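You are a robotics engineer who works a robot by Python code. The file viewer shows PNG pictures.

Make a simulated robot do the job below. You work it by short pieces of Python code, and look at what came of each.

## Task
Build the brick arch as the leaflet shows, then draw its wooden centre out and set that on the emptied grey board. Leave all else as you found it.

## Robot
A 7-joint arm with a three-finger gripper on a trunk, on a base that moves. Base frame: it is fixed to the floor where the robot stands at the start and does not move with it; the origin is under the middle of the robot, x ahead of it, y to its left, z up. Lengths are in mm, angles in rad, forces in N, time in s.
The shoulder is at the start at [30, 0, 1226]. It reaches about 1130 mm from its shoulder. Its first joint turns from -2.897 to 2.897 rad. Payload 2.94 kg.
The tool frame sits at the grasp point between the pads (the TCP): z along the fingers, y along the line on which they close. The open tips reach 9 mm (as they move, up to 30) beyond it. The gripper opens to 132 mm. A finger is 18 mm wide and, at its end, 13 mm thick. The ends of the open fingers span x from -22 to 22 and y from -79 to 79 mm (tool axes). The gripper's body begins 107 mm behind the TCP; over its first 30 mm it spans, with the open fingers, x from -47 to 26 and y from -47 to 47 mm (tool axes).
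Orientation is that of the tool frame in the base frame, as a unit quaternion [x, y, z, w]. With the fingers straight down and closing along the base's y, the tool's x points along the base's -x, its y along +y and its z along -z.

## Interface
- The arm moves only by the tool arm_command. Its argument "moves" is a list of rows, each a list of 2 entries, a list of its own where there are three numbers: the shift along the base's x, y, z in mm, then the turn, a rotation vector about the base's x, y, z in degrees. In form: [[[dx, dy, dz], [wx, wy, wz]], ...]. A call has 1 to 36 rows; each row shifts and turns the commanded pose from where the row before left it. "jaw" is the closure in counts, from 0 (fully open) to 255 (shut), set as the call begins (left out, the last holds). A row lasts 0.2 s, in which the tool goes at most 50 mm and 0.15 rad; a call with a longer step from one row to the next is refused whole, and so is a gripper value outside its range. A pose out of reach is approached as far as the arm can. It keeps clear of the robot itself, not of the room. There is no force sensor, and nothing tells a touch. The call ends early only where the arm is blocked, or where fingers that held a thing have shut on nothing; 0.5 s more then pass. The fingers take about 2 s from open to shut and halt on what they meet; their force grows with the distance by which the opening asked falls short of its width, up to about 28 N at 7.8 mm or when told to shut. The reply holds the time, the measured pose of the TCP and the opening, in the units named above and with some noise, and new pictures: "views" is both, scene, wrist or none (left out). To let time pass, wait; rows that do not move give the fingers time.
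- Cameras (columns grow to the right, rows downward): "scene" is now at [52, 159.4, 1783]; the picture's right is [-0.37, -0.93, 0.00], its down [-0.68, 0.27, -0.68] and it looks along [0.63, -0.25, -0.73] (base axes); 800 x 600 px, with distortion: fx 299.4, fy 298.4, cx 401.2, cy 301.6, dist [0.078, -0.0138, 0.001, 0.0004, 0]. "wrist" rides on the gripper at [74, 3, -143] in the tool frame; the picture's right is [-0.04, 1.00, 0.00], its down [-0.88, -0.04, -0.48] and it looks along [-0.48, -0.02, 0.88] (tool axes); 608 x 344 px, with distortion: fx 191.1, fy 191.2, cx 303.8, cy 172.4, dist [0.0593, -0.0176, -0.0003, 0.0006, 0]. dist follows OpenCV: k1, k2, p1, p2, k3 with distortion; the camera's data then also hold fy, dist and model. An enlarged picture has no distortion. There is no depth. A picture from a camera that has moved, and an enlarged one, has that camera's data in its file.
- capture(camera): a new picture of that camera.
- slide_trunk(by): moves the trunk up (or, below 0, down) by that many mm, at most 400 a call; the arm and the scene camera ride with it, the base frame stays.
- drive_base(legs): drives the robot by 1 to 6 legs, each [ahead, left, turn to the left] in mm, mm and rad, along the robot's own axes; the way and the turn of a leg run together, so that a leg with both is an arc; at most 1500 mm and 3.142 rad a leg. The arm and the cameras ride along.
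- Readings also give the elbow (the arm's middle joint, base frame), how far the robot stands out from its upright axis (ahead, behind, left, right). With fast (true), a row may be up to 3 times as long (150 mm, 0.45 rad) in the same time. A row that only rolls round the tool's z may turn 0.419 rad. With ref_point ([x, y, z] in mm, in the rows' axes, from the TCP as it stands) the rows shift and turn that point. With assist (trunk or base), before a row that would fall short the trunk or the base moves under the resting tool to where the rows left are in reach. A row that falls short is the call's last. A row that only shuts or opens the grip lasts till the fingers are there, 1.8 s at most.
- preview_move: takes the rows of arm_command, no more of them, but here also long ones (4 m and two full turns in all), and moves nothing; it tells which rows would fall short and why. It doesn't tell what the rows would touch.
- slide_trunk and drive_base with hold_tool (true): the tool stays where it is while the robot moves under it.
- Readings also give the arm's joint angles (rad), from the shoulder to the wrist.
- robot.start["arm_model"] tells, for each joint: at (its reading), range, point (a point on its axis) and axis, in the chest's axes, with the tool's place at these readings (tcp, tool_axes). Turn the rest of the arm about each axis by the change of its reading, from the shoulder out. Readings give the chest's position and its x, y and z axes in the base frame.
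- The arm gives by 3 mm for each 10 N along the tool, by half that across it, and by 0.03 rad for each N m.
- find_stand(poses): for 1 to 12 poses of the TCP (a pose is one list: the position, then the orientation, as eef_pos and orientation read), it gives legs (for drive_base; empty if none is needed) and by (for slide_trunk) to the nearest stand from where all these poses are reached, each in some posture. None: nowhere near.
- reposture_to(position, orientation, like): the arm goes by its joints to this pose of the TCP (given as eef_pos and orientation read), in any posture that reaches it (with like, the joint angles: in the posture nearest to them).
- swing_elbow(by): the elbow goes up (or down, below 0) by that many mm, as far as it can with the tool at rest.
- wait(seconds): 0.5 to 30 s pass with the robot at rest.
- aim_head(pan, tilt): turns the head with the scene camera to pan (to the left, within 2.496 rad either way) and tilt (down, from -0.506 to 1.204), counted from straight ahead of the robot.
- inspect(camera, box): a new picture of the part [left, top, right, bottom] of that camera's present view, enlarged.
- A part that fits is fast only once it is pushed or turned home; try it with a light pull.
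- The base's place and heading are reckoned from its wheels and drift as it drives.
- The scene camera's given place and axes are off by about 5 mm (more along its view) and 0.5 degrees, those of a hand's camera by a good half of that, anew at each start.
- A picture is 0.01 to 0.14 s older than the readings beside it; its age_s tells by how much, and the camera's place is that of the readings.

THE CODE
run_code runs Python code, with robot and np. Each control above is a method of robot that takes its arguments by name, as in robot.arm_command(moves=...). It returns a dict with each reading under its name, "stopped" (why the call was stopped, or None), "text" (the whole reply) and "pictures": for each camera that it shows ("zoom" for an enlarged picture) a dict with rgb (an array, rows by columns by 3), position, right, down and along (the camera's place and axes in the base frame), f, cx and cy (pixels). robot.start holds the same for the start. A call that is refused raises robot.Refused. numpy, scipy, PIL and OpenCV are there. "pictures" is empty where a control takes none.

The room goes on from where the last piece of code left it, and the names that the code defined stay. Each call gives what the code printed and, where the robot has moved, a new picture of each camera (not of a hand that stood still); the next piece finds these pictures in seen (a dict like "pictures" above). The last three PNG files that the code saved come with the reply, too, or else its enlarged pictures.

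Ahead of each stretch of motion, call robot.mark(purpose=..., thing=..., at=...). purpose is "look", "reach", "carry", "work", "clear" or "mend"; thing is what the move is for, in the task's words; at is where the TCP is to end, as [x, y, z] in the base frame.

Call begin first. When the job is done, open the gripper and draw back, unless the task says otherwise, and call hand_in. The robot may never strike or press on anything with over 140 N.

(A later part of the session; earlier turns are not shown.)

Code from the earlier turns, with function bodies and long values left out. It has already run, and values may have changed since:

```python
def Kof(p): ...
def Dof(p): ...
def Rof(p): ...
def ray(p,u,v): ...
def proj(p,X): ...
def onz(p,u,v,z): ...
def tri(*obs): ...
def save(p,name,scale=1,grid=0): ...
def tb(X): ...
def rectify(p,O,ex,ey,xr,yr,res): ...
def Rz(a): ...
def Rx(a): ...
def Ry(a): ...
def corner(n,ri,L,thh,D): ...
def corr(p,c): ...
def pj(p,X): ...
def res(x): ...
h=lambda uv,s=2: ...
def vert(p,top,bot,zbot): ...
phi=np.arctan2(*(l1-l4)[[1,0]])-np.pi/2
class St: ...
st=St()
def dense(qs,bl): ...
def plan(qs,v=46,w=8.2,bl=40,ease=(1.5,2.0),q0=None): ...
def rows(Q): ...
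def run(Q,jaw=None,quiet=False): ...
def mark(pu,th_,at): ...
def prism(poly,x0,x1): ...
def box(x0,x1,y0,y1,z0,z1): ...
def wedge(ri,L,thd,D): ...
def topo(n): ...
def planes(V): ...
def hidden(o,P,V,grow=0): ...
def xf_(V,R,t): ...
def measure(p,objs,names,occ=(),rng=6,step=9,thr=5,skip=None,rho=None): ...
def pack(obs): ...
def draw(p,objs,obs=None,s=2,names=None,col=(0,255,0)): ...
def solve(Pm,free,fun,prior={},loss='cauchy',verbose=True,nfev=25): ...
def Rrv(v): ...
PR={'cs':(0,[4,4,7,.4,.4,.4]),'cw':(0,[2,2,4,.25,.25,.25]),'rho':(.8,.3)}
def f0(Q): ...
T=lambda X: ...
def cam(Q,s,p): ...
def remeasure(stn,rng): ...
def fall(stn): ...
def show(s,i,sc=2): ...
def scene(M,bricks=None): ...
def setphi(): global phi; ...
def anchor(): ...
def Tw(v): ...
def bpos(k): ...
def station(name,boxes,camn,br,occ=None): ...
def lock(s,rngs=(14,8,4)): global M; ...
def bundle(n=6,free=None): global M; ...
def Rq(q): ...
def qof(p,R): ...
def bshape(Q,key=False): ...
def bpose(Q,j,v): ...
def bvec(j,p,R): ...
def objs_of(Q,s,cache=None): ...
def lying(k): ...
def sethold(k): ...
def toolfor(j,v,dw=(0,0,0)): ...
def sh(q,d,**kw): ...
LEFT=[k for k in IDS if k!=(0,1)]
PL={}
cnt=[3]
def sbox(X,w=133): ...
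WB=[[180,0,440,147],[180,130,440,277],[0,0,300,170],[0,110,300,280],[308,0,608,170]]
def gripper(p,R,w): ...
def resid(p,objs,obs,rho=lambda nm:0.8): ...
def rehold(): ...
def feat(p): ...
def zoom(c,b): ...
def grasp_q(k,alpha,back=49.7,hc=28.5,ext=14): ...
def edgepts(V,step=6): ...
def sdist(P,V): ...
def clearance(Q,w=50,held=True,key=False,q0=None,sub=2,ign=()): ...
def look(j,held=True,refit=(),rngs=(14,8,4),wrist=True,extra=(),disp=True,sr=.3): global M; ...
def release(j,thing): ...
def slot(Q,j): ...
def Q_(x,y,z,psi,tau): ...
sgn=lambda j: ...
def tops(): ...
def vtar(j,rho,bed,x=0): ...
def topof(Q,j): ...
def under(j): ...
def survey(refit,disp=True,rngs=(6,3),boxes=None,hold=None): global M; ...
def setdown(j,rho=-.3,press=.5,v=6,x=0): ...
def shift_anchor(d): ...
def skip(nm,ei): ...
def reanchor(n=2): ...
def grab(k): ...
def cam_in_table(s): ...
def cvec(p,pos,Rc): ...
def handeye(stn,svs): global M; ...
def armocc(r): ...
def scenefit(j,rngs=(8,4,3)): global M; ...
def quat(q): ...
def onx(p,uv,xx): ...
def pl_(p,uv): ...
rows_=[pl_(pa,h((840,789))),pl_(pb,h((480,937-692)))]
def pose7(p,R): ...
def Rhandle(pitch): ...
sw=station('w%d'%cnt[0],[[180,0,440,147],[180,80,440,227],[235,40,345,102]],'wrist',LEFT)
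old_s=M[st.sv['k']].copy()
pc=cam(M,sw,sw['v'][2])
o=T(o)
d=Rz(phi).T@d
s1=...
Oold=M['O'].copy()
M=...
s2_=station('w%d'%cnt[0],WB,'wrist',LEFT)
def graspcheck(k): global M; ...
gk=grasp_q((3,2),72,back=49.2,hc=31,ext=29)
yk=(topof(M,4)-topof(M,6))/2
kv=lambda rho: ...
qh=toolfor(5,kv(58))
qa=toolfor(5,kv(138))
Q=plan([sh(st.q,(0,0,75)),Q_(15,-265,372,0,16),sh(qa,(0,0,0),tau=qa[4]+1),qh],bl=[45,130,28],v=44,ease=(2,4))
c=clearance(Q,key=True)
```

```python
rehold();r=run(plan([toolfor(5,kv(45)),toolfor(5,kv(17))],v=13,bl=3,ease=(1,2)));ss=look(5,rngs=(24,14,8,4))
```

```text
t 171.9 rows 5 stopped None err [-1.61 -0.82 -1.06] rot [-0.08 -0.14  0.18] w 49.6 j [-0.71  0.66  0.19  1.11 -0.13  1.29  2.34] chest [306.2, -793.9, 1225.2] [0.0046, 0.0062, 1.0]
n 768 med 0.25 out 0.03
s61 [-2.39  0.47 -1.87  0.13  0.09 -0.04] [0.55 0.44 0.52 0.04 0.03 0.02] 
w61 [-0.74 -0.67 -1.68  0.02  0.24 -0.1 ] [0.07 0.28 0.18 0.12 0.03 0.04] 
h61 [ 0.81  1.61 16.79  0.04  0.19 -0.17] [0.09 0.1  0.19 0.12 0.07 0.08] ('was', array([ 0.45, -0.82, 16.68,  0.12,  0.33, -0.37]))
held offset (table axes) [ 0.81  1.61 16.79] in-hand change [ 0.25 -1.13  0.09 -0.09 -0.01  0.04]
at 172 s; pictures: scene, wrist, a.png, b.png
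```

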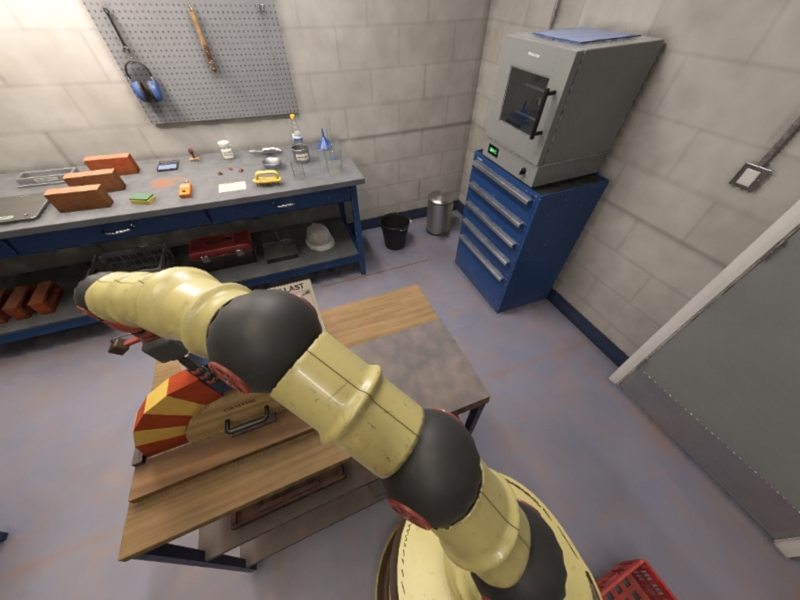

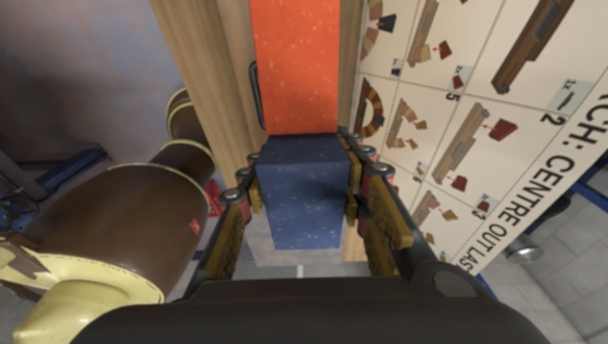

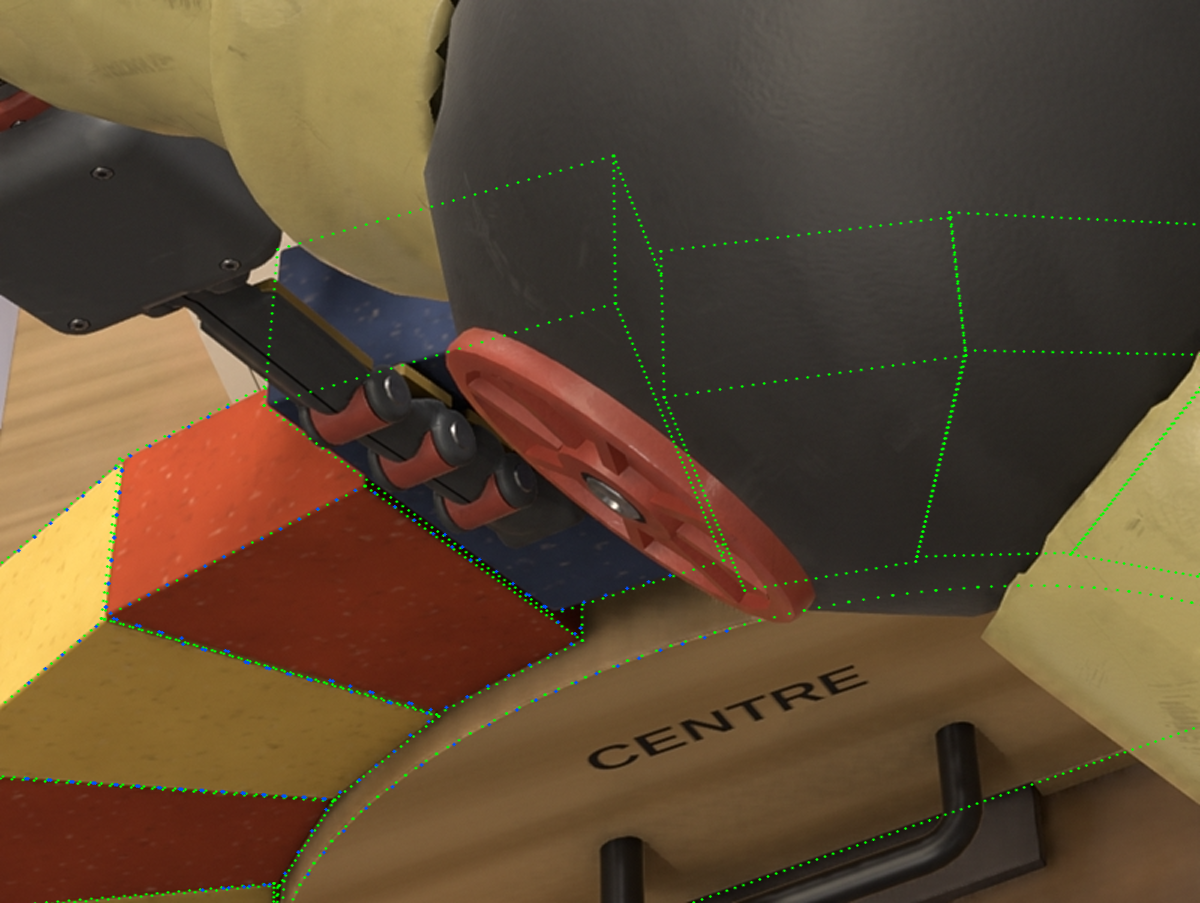

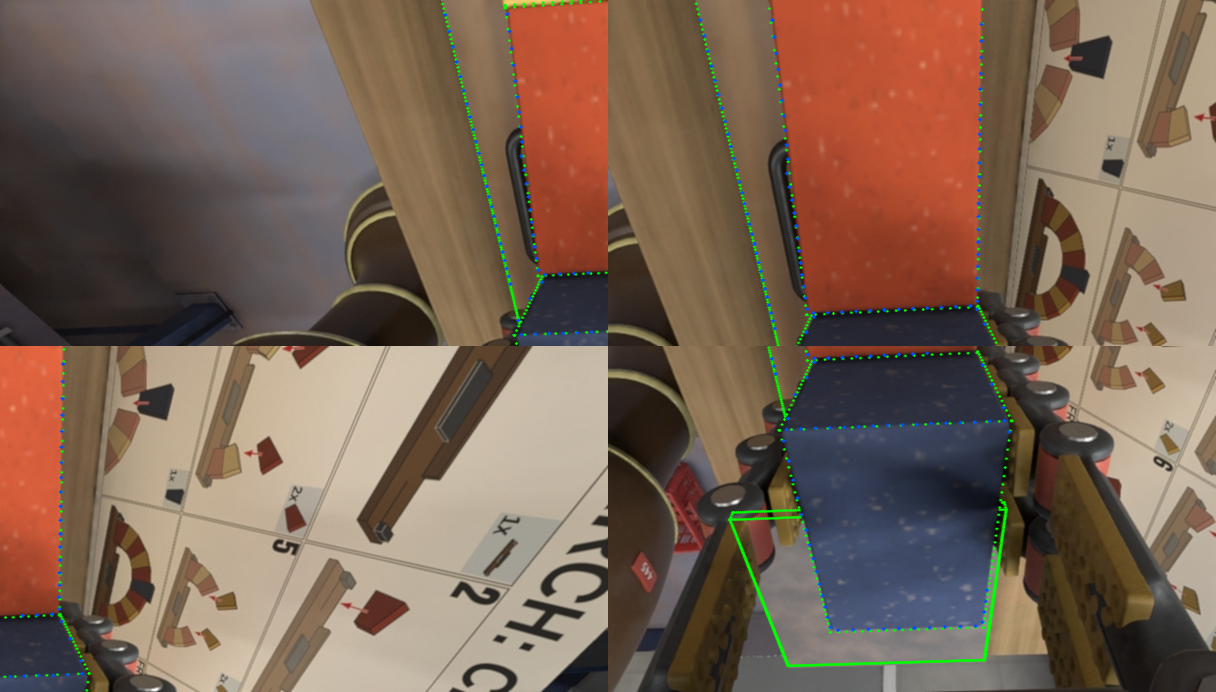

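```python
rehold();kv=lambda rho:np.array([0.3,0.7,rho,0,0,0])
r=run(plan([toolfor(5,kv(10)),toolfor(5,kv(.5))],v=5,bl=2,ease=(0,2)));ss=look(5,refit=[6,7,8,9,10],rngs=(24,14,8,4));tops()
```

```text
t 173.0 rows 5 stopped None err [-3.39 -0.29  2.23] rot [ 0.02 -0.03  0.1 ] w 49.6 j [-0.71  0.66  0.21  1.12 -0.13  1.26  2.34] chest [305.1, -792.8, 1226.2] [0.0038, 0.0065, 1.0]
n 725 med 0.19 out 0.02
s62 [-0.81 -1.46 -1.49  0.03  0.05 -0.04] [0.78 0.7  0.73 0.05 0.04 0.03] 
w62 [ 0.07  0.33 -1.11 -0.04  0.21 -0.07] [0.72 0.77 0.34 0.14 0.1  0.1 ] 
h62 [-1.29  0.24  4.53 -0.11  0.17 -0.02] [0.43 0.37 0.57 0.15 0.14 0.09] ('was', array([-2.35, -0.8 ,  4.07,  0.18,  0.33, -0.22]))
b6_62 [ 0.59 -0.68  0.09 -0.22 -0.04  0.09] [0.43 0.51 0.49 0.15 0.12 0.09] ('was', array([ 0.13,  0.23,  0.2 , -0.02, -0.18,  0.15]))
b7_62 [-0.71 -1.04 -0.17  0.25 -0.19  0.32] [0.77 1.12 0.6  0.13 0.14 0.15] ('was', array([-0.48,  0.21, -0.43,  0.08, -0.08,  0.37]))
b8_62 [-0.04 -0.34 -0.93  0.03 -0.13  0.17] [0.75 1.3  0.32 0.19 0.21 0.17] ('was', array([-0.14,  0.36, -0.84,  0.02,  0.01,  0.16]))
b9_62 [ 0.62  0.43 -0.57  0.11 -0.26  0.02] [1.   1.85 0.35 0.26 0.3  0.22] ('was', array([ 0.39,  0.34,  0.77, -0.02, -0.2 , -0.05]))
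b10_62 [ 0.6   0.18  0.24  0.02 -0.48  0.46] [1.07 1.81 0.87 0.28 0.52 0.29] ('was', array([ 0.55,  0.12,  0.6 ,  0.02, -0.36,  0.45]))
held offset (table axes) [-1.29  0.24  4.53] in-hand change [ 0.3  -1.01  0.07 -0.24  0.05  0.02]
0 x -0.1 rad -0.9 bed 0.0 top 0.3 rot [ 0.03  0.3  -0.44]
1 x -0.1 rad -0.5 bed 0.3 top 0.5 rot [-0.22  0.16 -0.93]
2 x 0.4 rad -1.7 bed 0.5 top 1.0 rot [-0.28 -0.09 -1.09]
3 x 1.1 rad -1.1 bed 1.0 top 1.3 rot [-0.21 -0.17 -0.1 ]
4 x 0.2 rad -1.6 bed 1.3 top 1.8 rot [ 0.09 -0.08 -0.38]
6 x 0.6 rad 0.1 bed 0.7 top 0.7 rot [-0.22 -0.04  0.09]
7 x -0.7 rad -0.2 bed 1.0 top 1.1 rot [ 0.25 -0.19  0.32]
8 x -0.0 rad -0.9 bed 0.2 top 0.5 rot [ 0.03 -0.13  0.17]
9 x 0.6 rad -0.6 bed -0.5 top -0.3 rot [ 0.11 -0.26  0.02]
10 x 0.6 rad 0.2 bed -0.1 top -0.2 rot [ 0.02 -0.48  0.46]
at 173 s; pictures: scene, wrist, a.png, b.png
```

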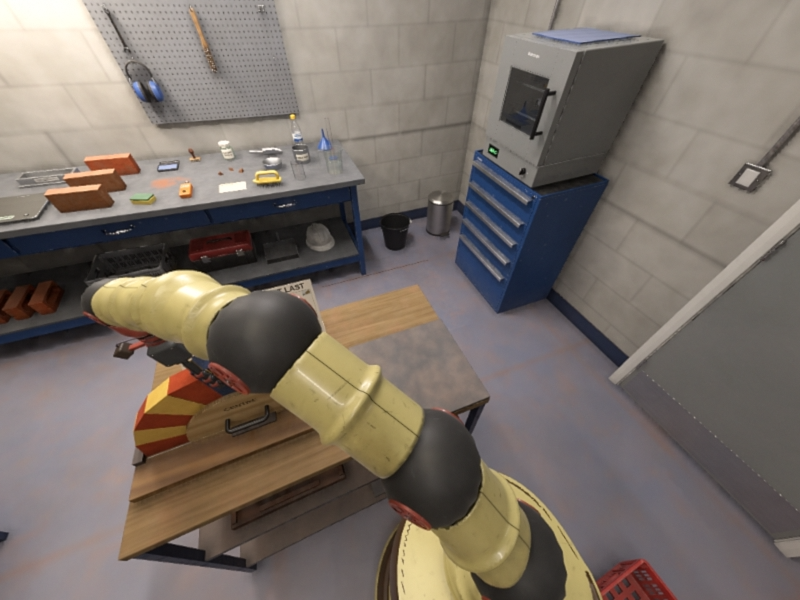

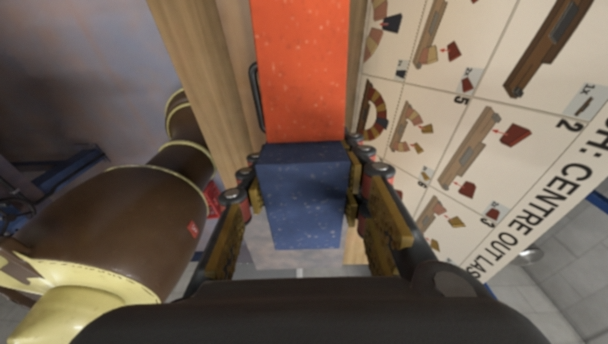

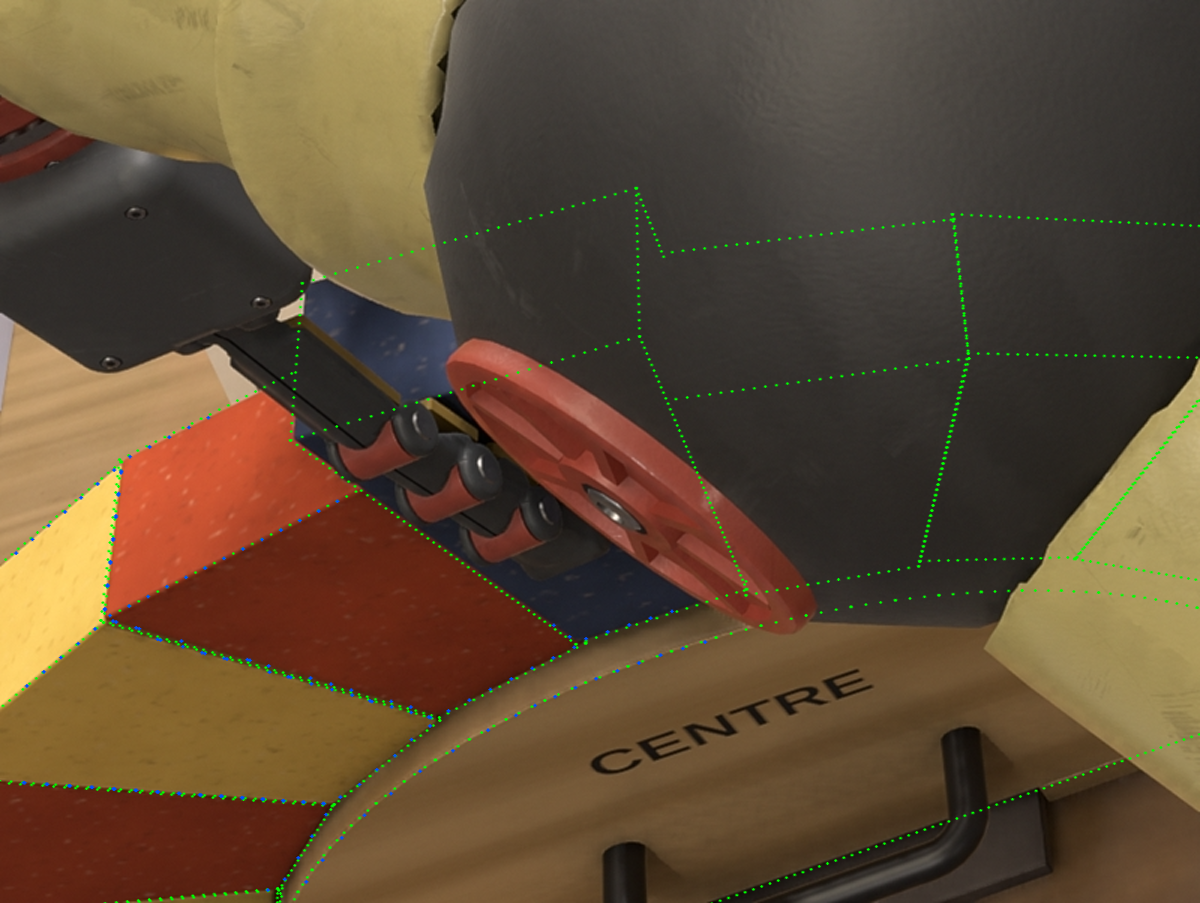

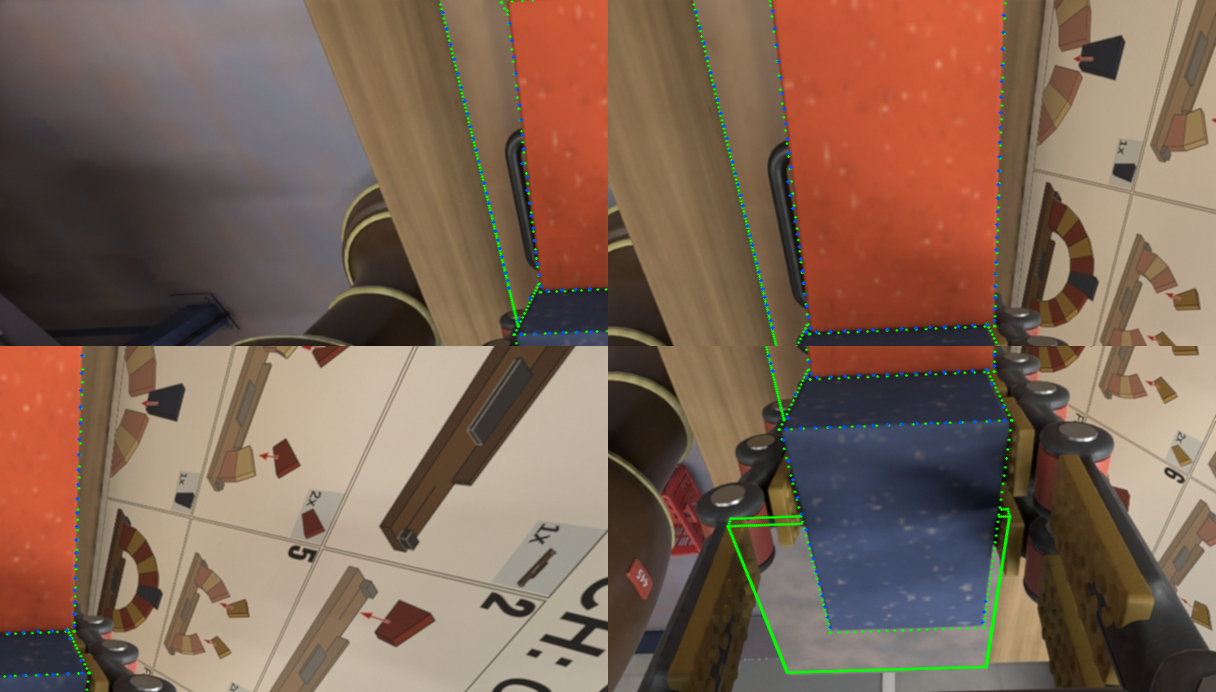

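```python
for j in (6,7,8,9,10):PL[j]='b%d_55'%j
q0=st.q.copy();r=run(np.array([sh(q0,(.9,0,-1.8)),sh(q0,(1.5,0,-3.4)),sh(q0,(1.9,0,-4.6))]));ss=look(5,rngs=(24,14,8,4))
```

```text
t 173.7 rows 3 stopped None err [-3.75  0.33  5.73] rot [0.04 0.14 0.24] w 49.6 j [-0.71  0.67  0.2   1.11 -0.13  1.27  2.33] chest [304.1, -794.6, 1226.7] [0.0028, 0.0053, 1.0]
n 743 med 0.25 out 0.02
s63 [-2.26  0.37 -1.77  0.11  0.08 -0.04] [0.59 0.45 0.53 0.04 0.03 0.02] 
w63 [-0.64 -0.59 -0.58 -0.17  0.37  0.06] [0.06 0.26 0.15 0.12 0.03 0.04] 
h63 [-1.23  0.84  3.49 -0.23  0.21  0.19] [0.09 0.11 0.18 0.12 0.08 0.08] ('was', array([-2.11, -0.2 ,  3.82,  0.21,  0.59,  0.03]))
held offset (table axes) [-1.23  0.84  3.49] in-hand change [ 0.29 -1.    0.13 -0.26  0.05  0.06]
at 174 s; pictures: scene, wrist, a.png, b.png
```

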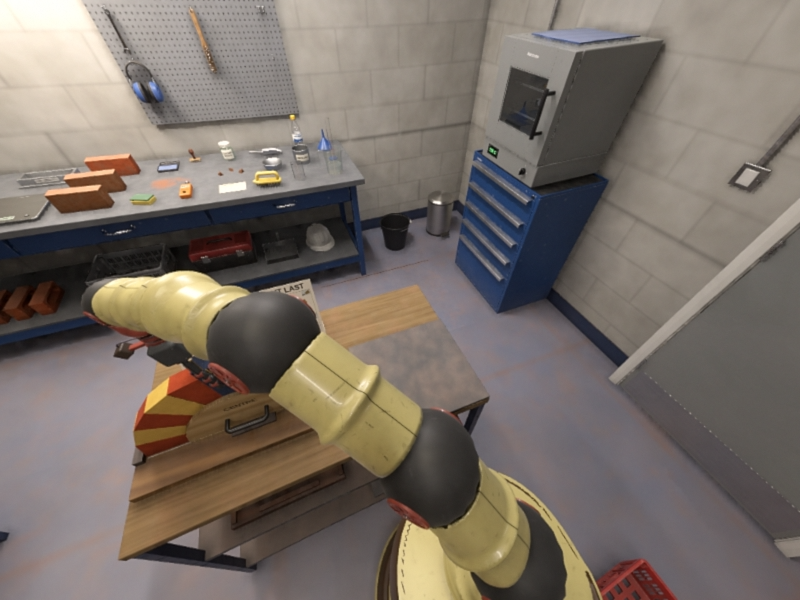

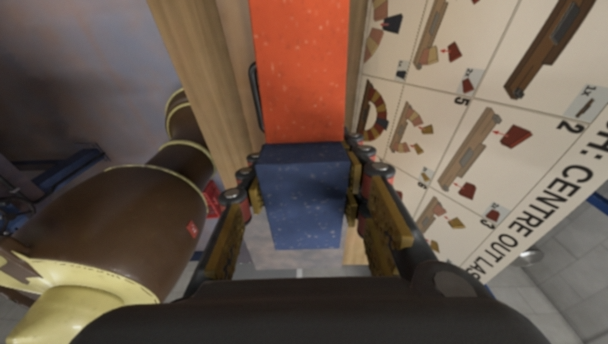

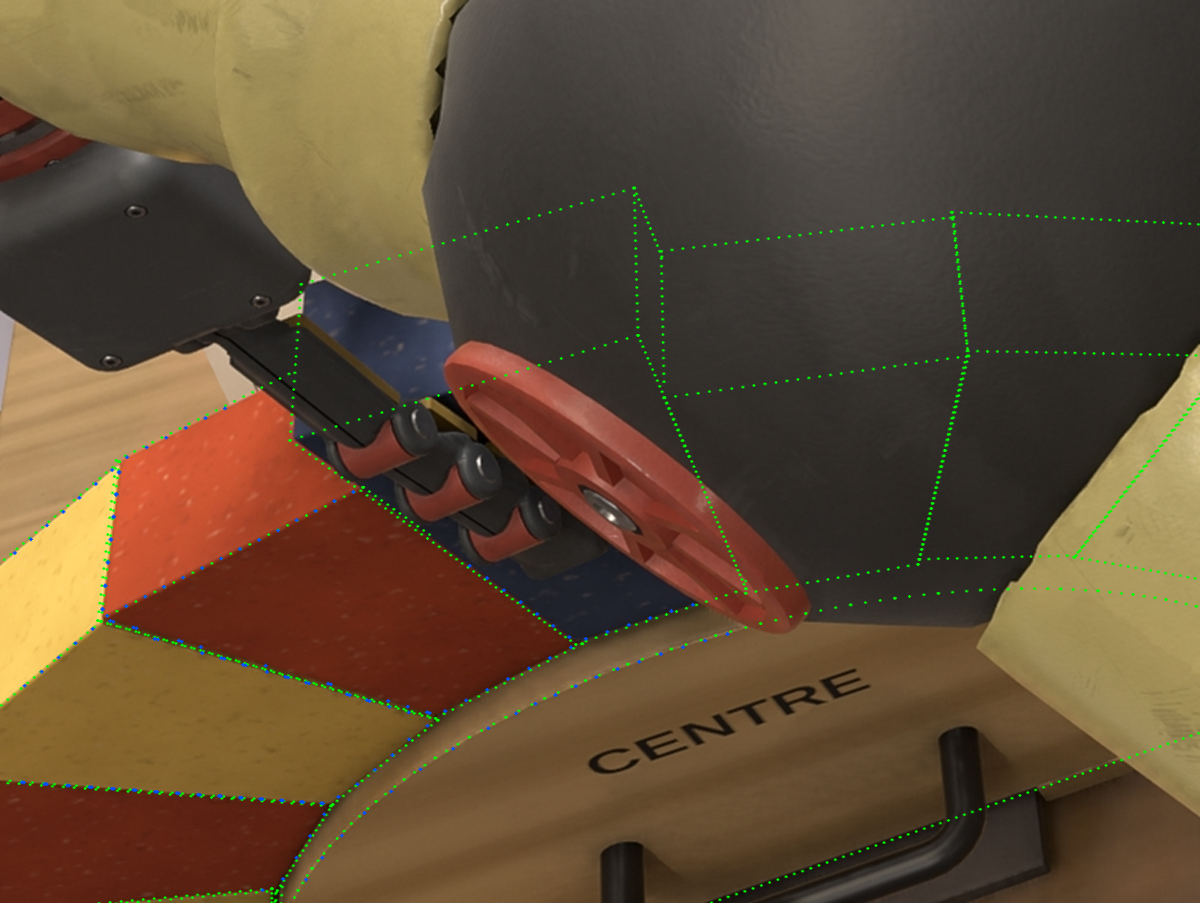

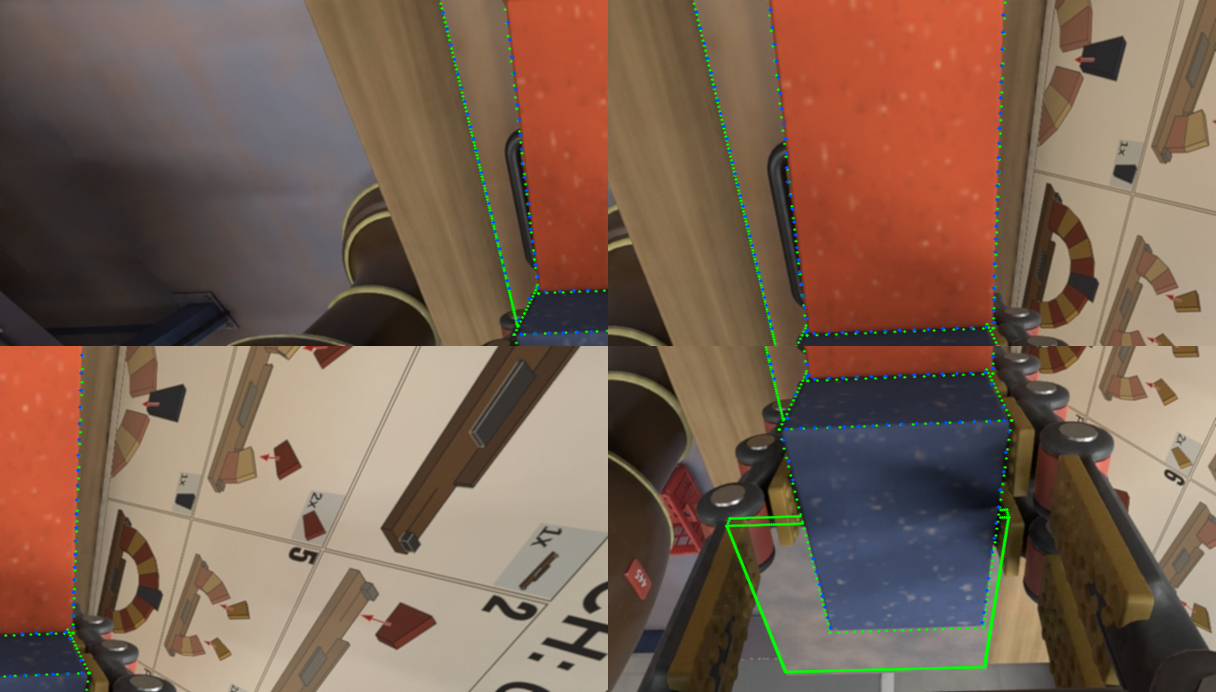

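```python
q1=st.q.copy();r=run(np.array([sh(q1,(.6,0,-1.8)),sh(q1,(1.0,0,-3.3)),sh(q1,(1.2,0,-4.2))]));ss=look(5,rngs=(24,14,8,4))
```

```text
t 174.6 rows 3 stopped None err [-5.13  0.98  8.33] rot [-0.03  0.23  0.24] w 49.6 j [-0.71  0.68  0.2   1.1  -0.13  1.28  2.33] chest [302.1, -797.3, 1225.5] [0.0016, 0.0035, 1.0]
n 728 med 0.24 out 0.02
s64 [-2.48  1.36 -1.58  0.15  0.09 -0.02] [0.59 0.45 0.53 0.04 0.03 0.02] 
w64 [-1.14 -1.02 -0.99 -0.16  0.43  0.12] [0.06 0.26 0.15 0.12 0.03 0.04] 
h64 [-0.61  0.91  2.61 -0.16  0.24  0.19] [0.09 0.14 0.19 0.12 0.08 0.08] ('was', array([-1.21, -0.88,  2.86,  0.2 ,  0.69,  0.  ]))
held offset (table axes) [-0.61  0.91  2.61] in-hand change [ 0.25 -1.07  0.03 -0.18  0.05  0.03]
at 175 s; pictures: scene, wrist, a.png, b.png
```

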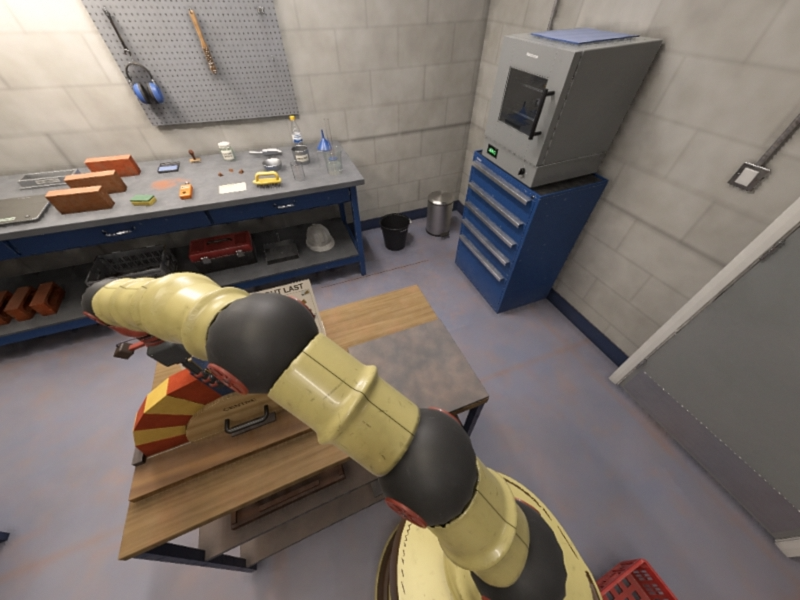

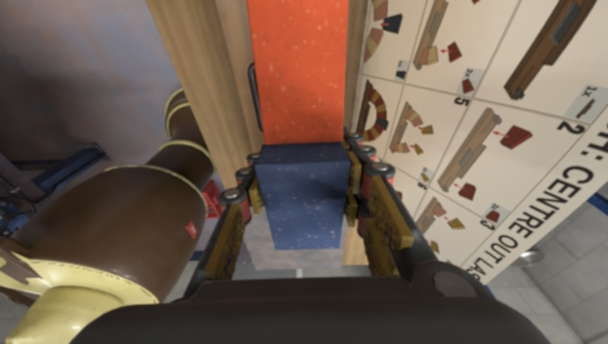

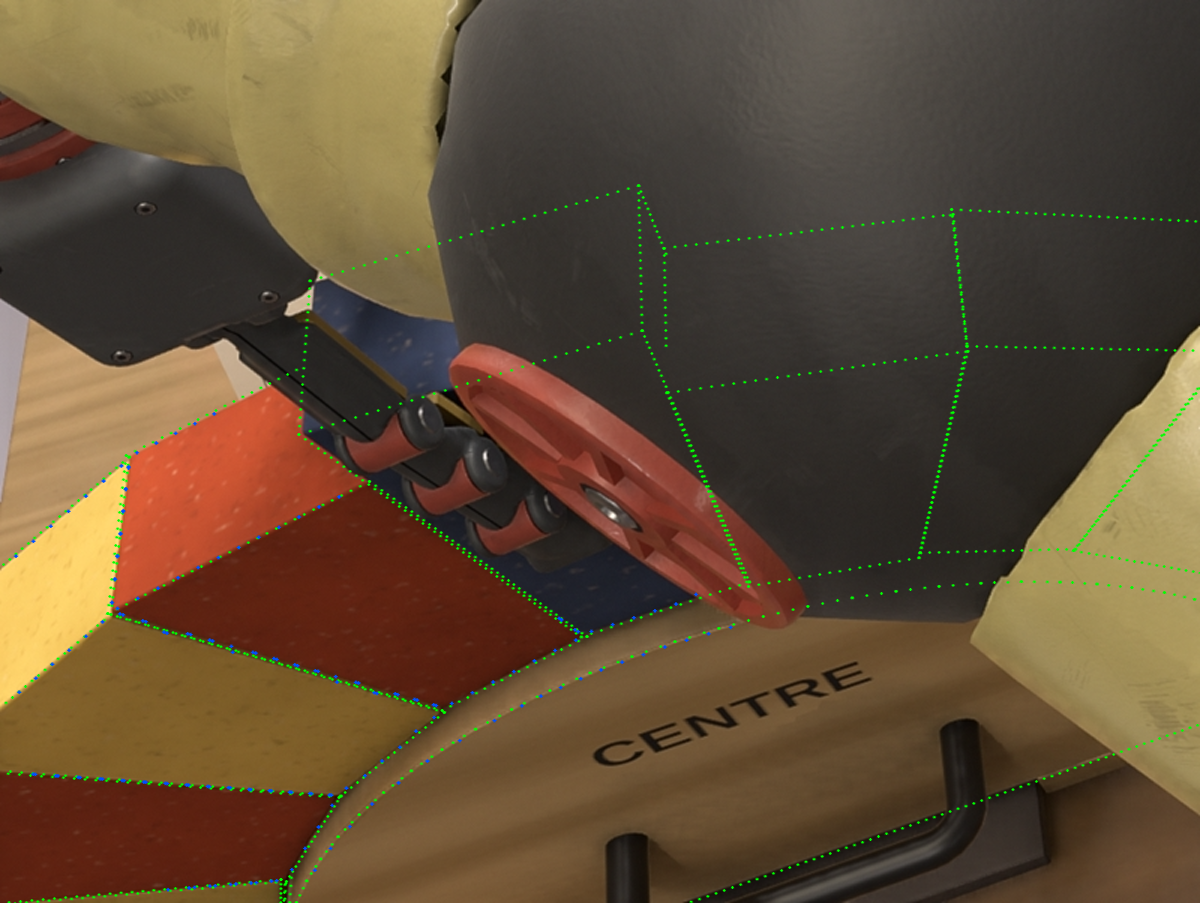

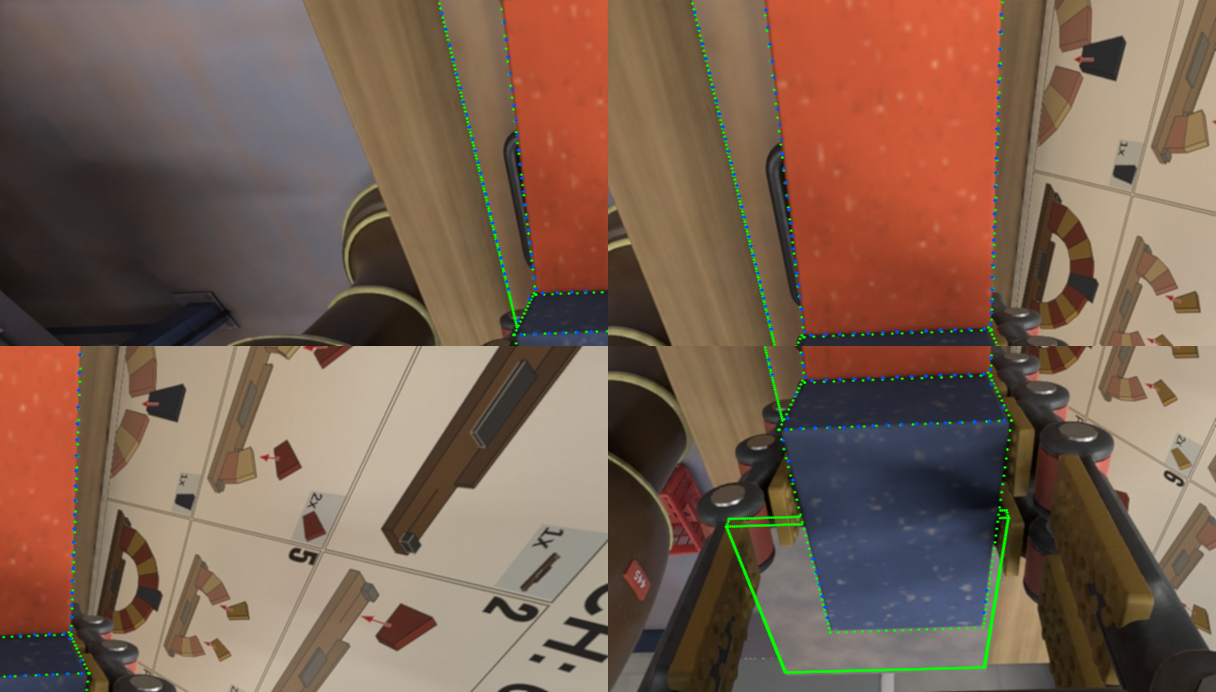

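```python
mark('clear','keystone',q0)
r=run(plan([sh(q0,(.8,0,0))],v=4,ease=(0,1)))
v=M[st.fr[0]].copy();run([st.q],jaw=112);PL[5]='b5';M['b5']=v
look(5,held=False,refit=[5],rngs=(24,14,8,4));print(T(st.mp))
```

```text
t 175.4 rows 3 stopped None err [-2.73  0.96 -0.67] rot [-0.03  0.23  0.24] w 49.6 j [-0.71  0.67  0.21  1.11 -0.13  1.26  2.33] chest [305.4, -793.3, 1226.0] [0.0039, 0.0063, 1.0]
t 176.6 rows 1 stopped None err [-2.28 -0.96 -0.07] rot [-0.24 -0.23  0.28] w 74.4 j [-0.72  0.67  0.21  1.12 -0.14  1.26  2.34] chest [305.6, -794.4, 1226.9] [0.004, 0.0057, 1.0]
n 669 med 0.25 out 0.02
s65 [-1.33  0.34 -1.62  0.11  0.06 -0.03] [0.61 0.45 0.55 0.04 0.03 0.02] 
w65 [-1.6   0.57 -1.98 -0.18  0.38  0.02] [0.06 0.27 0.16 0.13 0.03 0.04] 
b5_65 [-0.04  0.8   1.97 -0.13 -0.    0.23] [0.15 0.24 0.21 0.16 0.14 0.09] ('was', array([-0.61,  0.91,  2.61, -0.16,  0.24,  0.19]))
[  0.73   5.8  240.34]
at 177 s; pictures: scene, wrist, a.png, b.png
```

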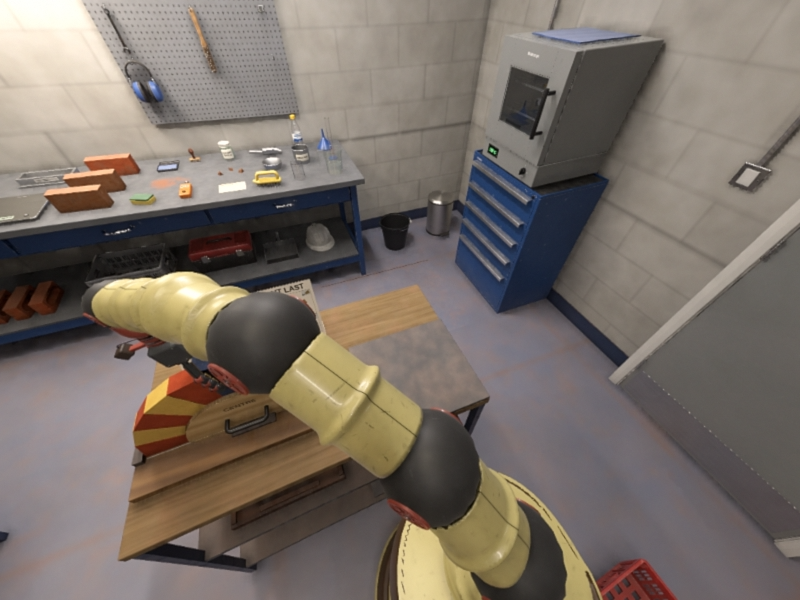

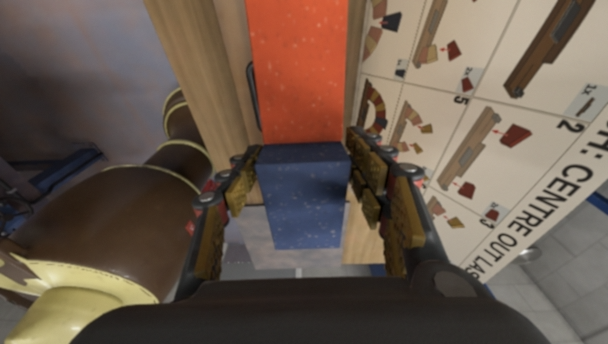

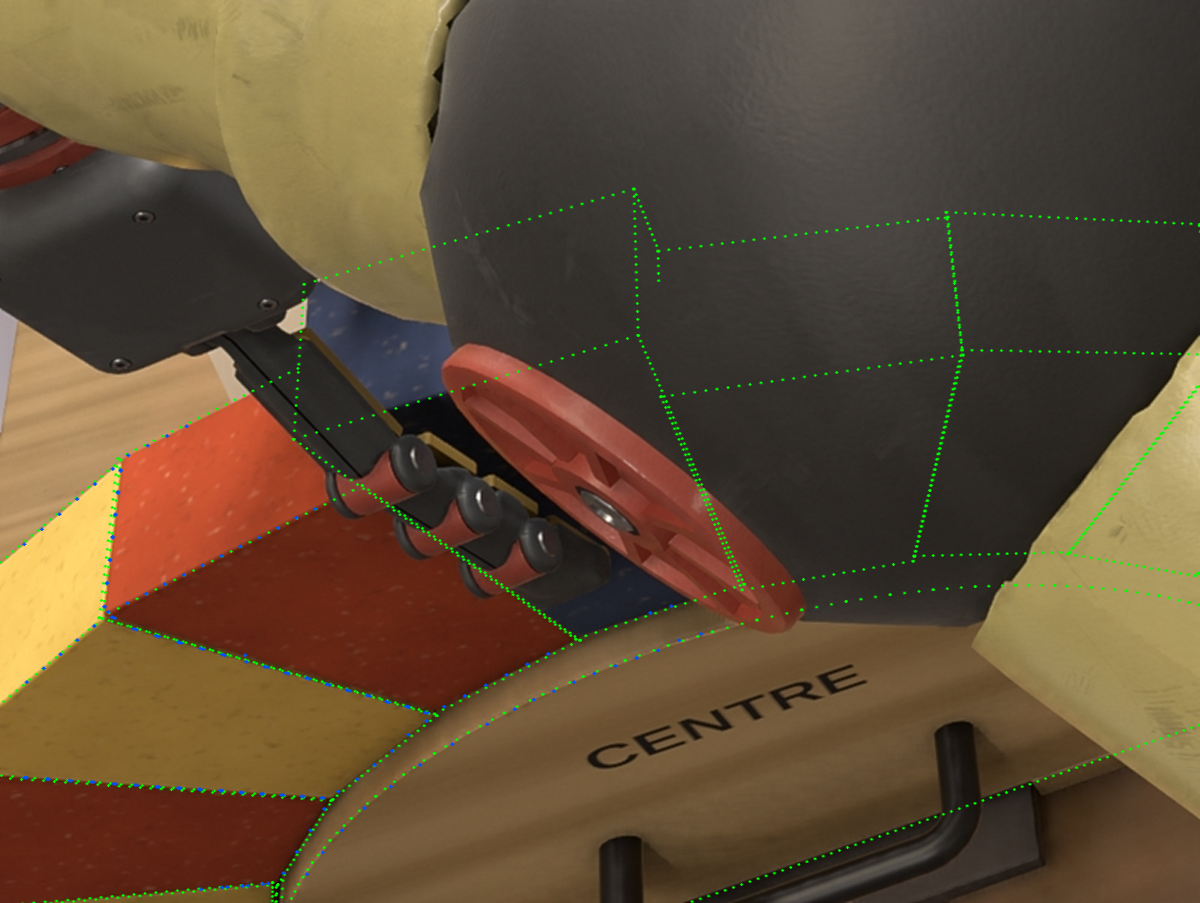

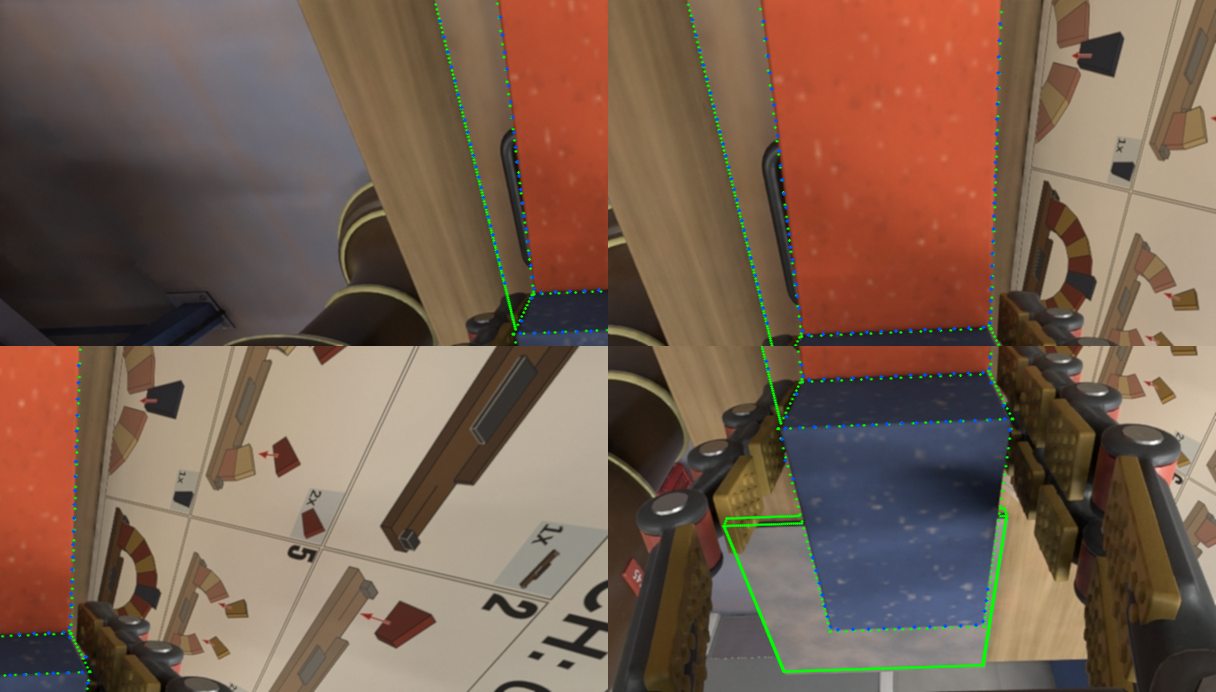

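```python
reanchor(2)
BAR=np.array([-72.1,-.3,60.4])
def hq(dx=0,up=0,gam=-15.):
    q=np.r_[0,0,0,0,0,gam];z=Rq(q)[:,2];q[:3]=Tw(BAR+[dx,0,0])-z*(13+up);return q
top=Q_(-40,8,345,0,-6);top[5]=-4
Q1=plan([sh(st.q,(0,5,104),tau=-8),top],bl=16,v=38,ease=(2,1.2));c=clearance(Q1,74,False)
Q2=plan([hq(-8,272),hq(0,42)],bl=60,v=44,ease=(1.2,3.5),q0=top);c2_=clearance(Q2[:5],74,False,q0=top);c3=clearance(Q2[5:],26,False,q0=Q2[4])
print(robot.preview_move(moves=rows(np.vstack([Q1,Q2,hq(),hq(-100)])))['text'])
assert min(c[0],c2_[0],c3[0])>-1.5 and c2_[0]>10
run(Q1);mark('reach',"wooden centre's handle",hq());r=run(Q2,jaw=208)
ss=look(5,held=False,rngs=(24,14,8,4),extra=[sbox(Tw(BAR))]);save(show(ss[0],2,1.5),'a.png')
```

```text
-1 5 | 11 4 | 11 5 | 11 5 | 18 5 | 26 5
26 5 | 27 5 | 29 5 | 47 5 | 37 5
38 cen | 26 cen | 18 cen | 13 cen | 11 cen
every row is in reach
t 179.0 rows 6 stopped None err [-1.59 -0.47  1.94] rot [-0.17 -0.07 -0.06] w 74.4 j [-0.75  0.46  0.19  1.22 -0.13  1.28  2.37] chest [304.7, -794.8, 1226.5] [0.0034, 0.0052, 1.0]
t 182.2 rows 10 stopped None err [2.05 1.18 0.92] rot [-0.08 -0.42  0.13] w 23.3 j [-0.82  0.4   0.49  1.55 -0.39  0.54  2.71] chest [304.2, -795.2, 1226.6] [0.003, 0.0049, 1.0]
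n 297 med 0.31 out 0.02
s66 [-0.63  0.32 -0.16  0.06 -0.    0.  ] [0.78 0.76 0.7  0.05 0.04 0.03] 
w66 [ 1.36 -0.82  0.74 -0.07  0.04  0.14] [0.33 0.37 0.36 0.13 0.09 0.11]
at 182 s; pictures: scene, wrist, b.png, a.png
```

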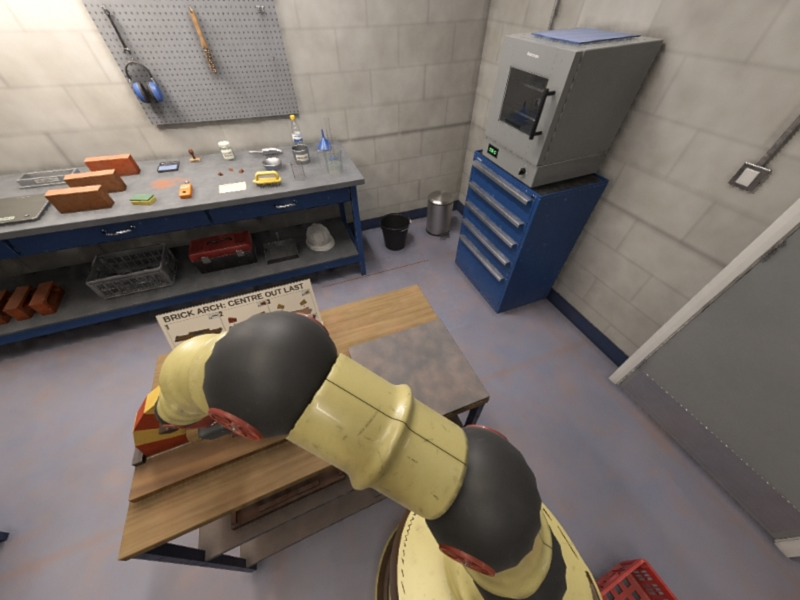

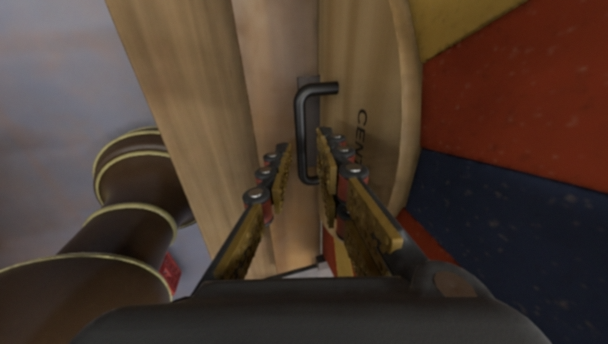

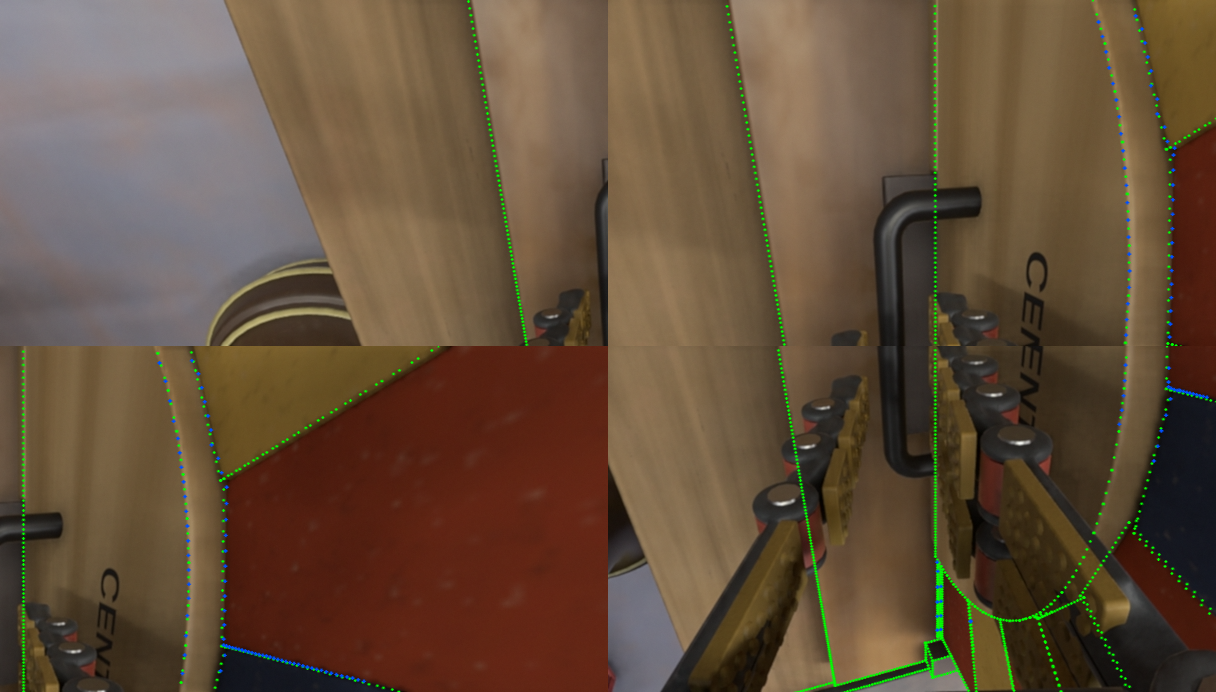

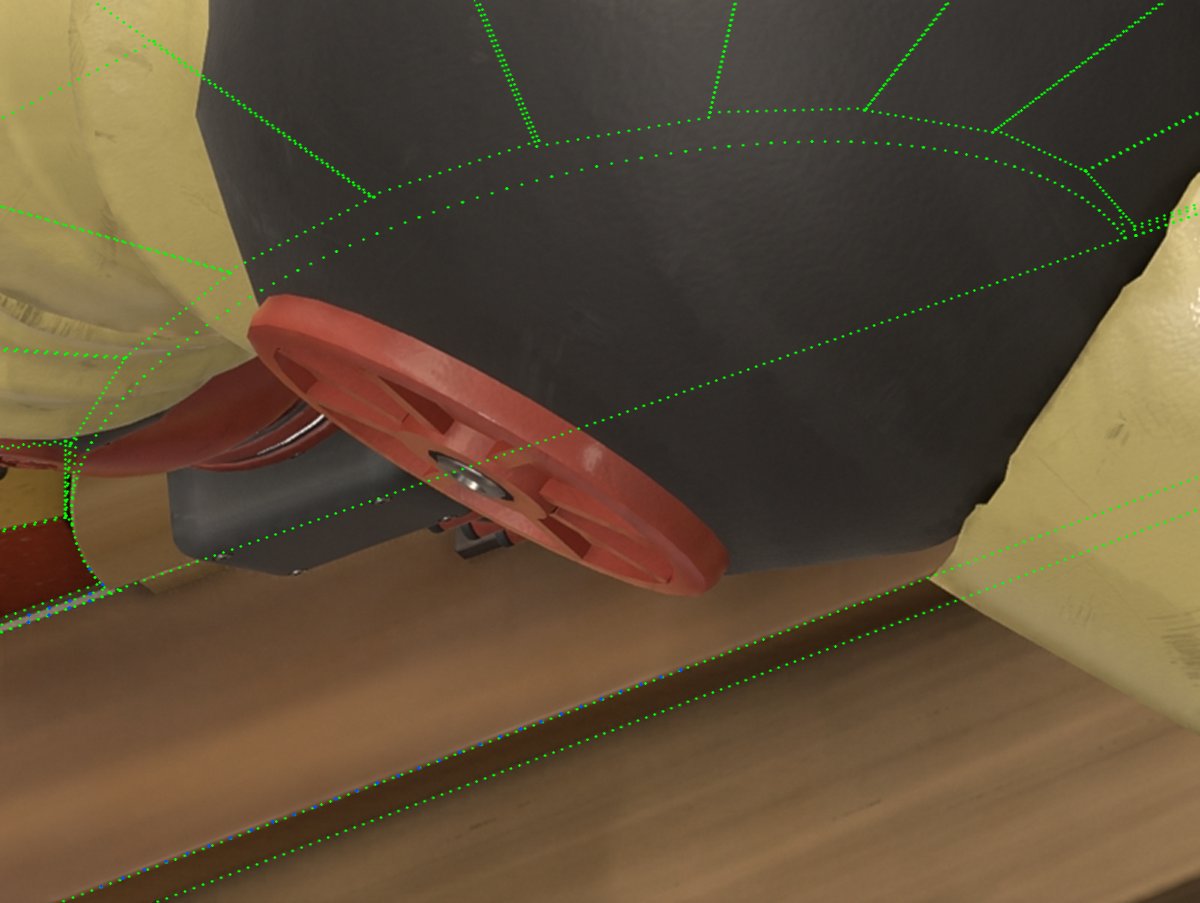

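```python
def tool_from_cam(s):
    pc=cam(M,s,s['v'][0]);p0=corr(s['v'][0],M['cw']);dR=Rof(pc).T@Rof(p0)
    return pc['position']+dR@(s['mp']-p0['position']),dR@s['mR']
tp,tR=tool_from_cam(ss[1]);pc=cam(M,ss[1],ss[1]['v'][0])
b=onz(pc,285,310,M['O'][2]+60.4);print('bar',T(b),'in tool',tR.T@(b-tp))
e=Rz(phi).T@(tp-st.p);print(e);shift_anchor(e*.7)
r=run(plan([hq(0,0)],v=14,ease=(1,2)))
ss=look(5,held=False,rngs=(24,14,8,4));tp,tR=tool_from_cam(ss[1]);print('bar in tool',tR.T@(Tw(BAR)-tp))
```

```text
bar [-70.25   8.36  60.4 ] in tool [ 7.44 -2.43 54.85]
[3.75 1.33 0.38]
t 183.7 rows 5 stopped None err [-2.77  0.34  0.59] rot [-0.08 -0.42  0.13] w 23.3 j [-0.81  0.46  0.53  1.52 -0.43  0.48  2.75] chest [304.3, -795.0, 1226.6] [0.0031, 0.0051, 1.0]
n 292 med 0.24 out 0.03
s67 [-0.56 -0.07 -0.52  0.07 -0.01 -0.03] [0.83 0.66 0.66 0.04 0.04 0.04] 
w67 [ 0.18 -0.19 -1.06  0.22  0.14  0.18] [0.36 0.2  0.13 0.09 0.09 0.06] 
bar in tool [-1.57  1.72 14.88]
at 184 s; pictures: scene, wrist, a.png, b.png
```

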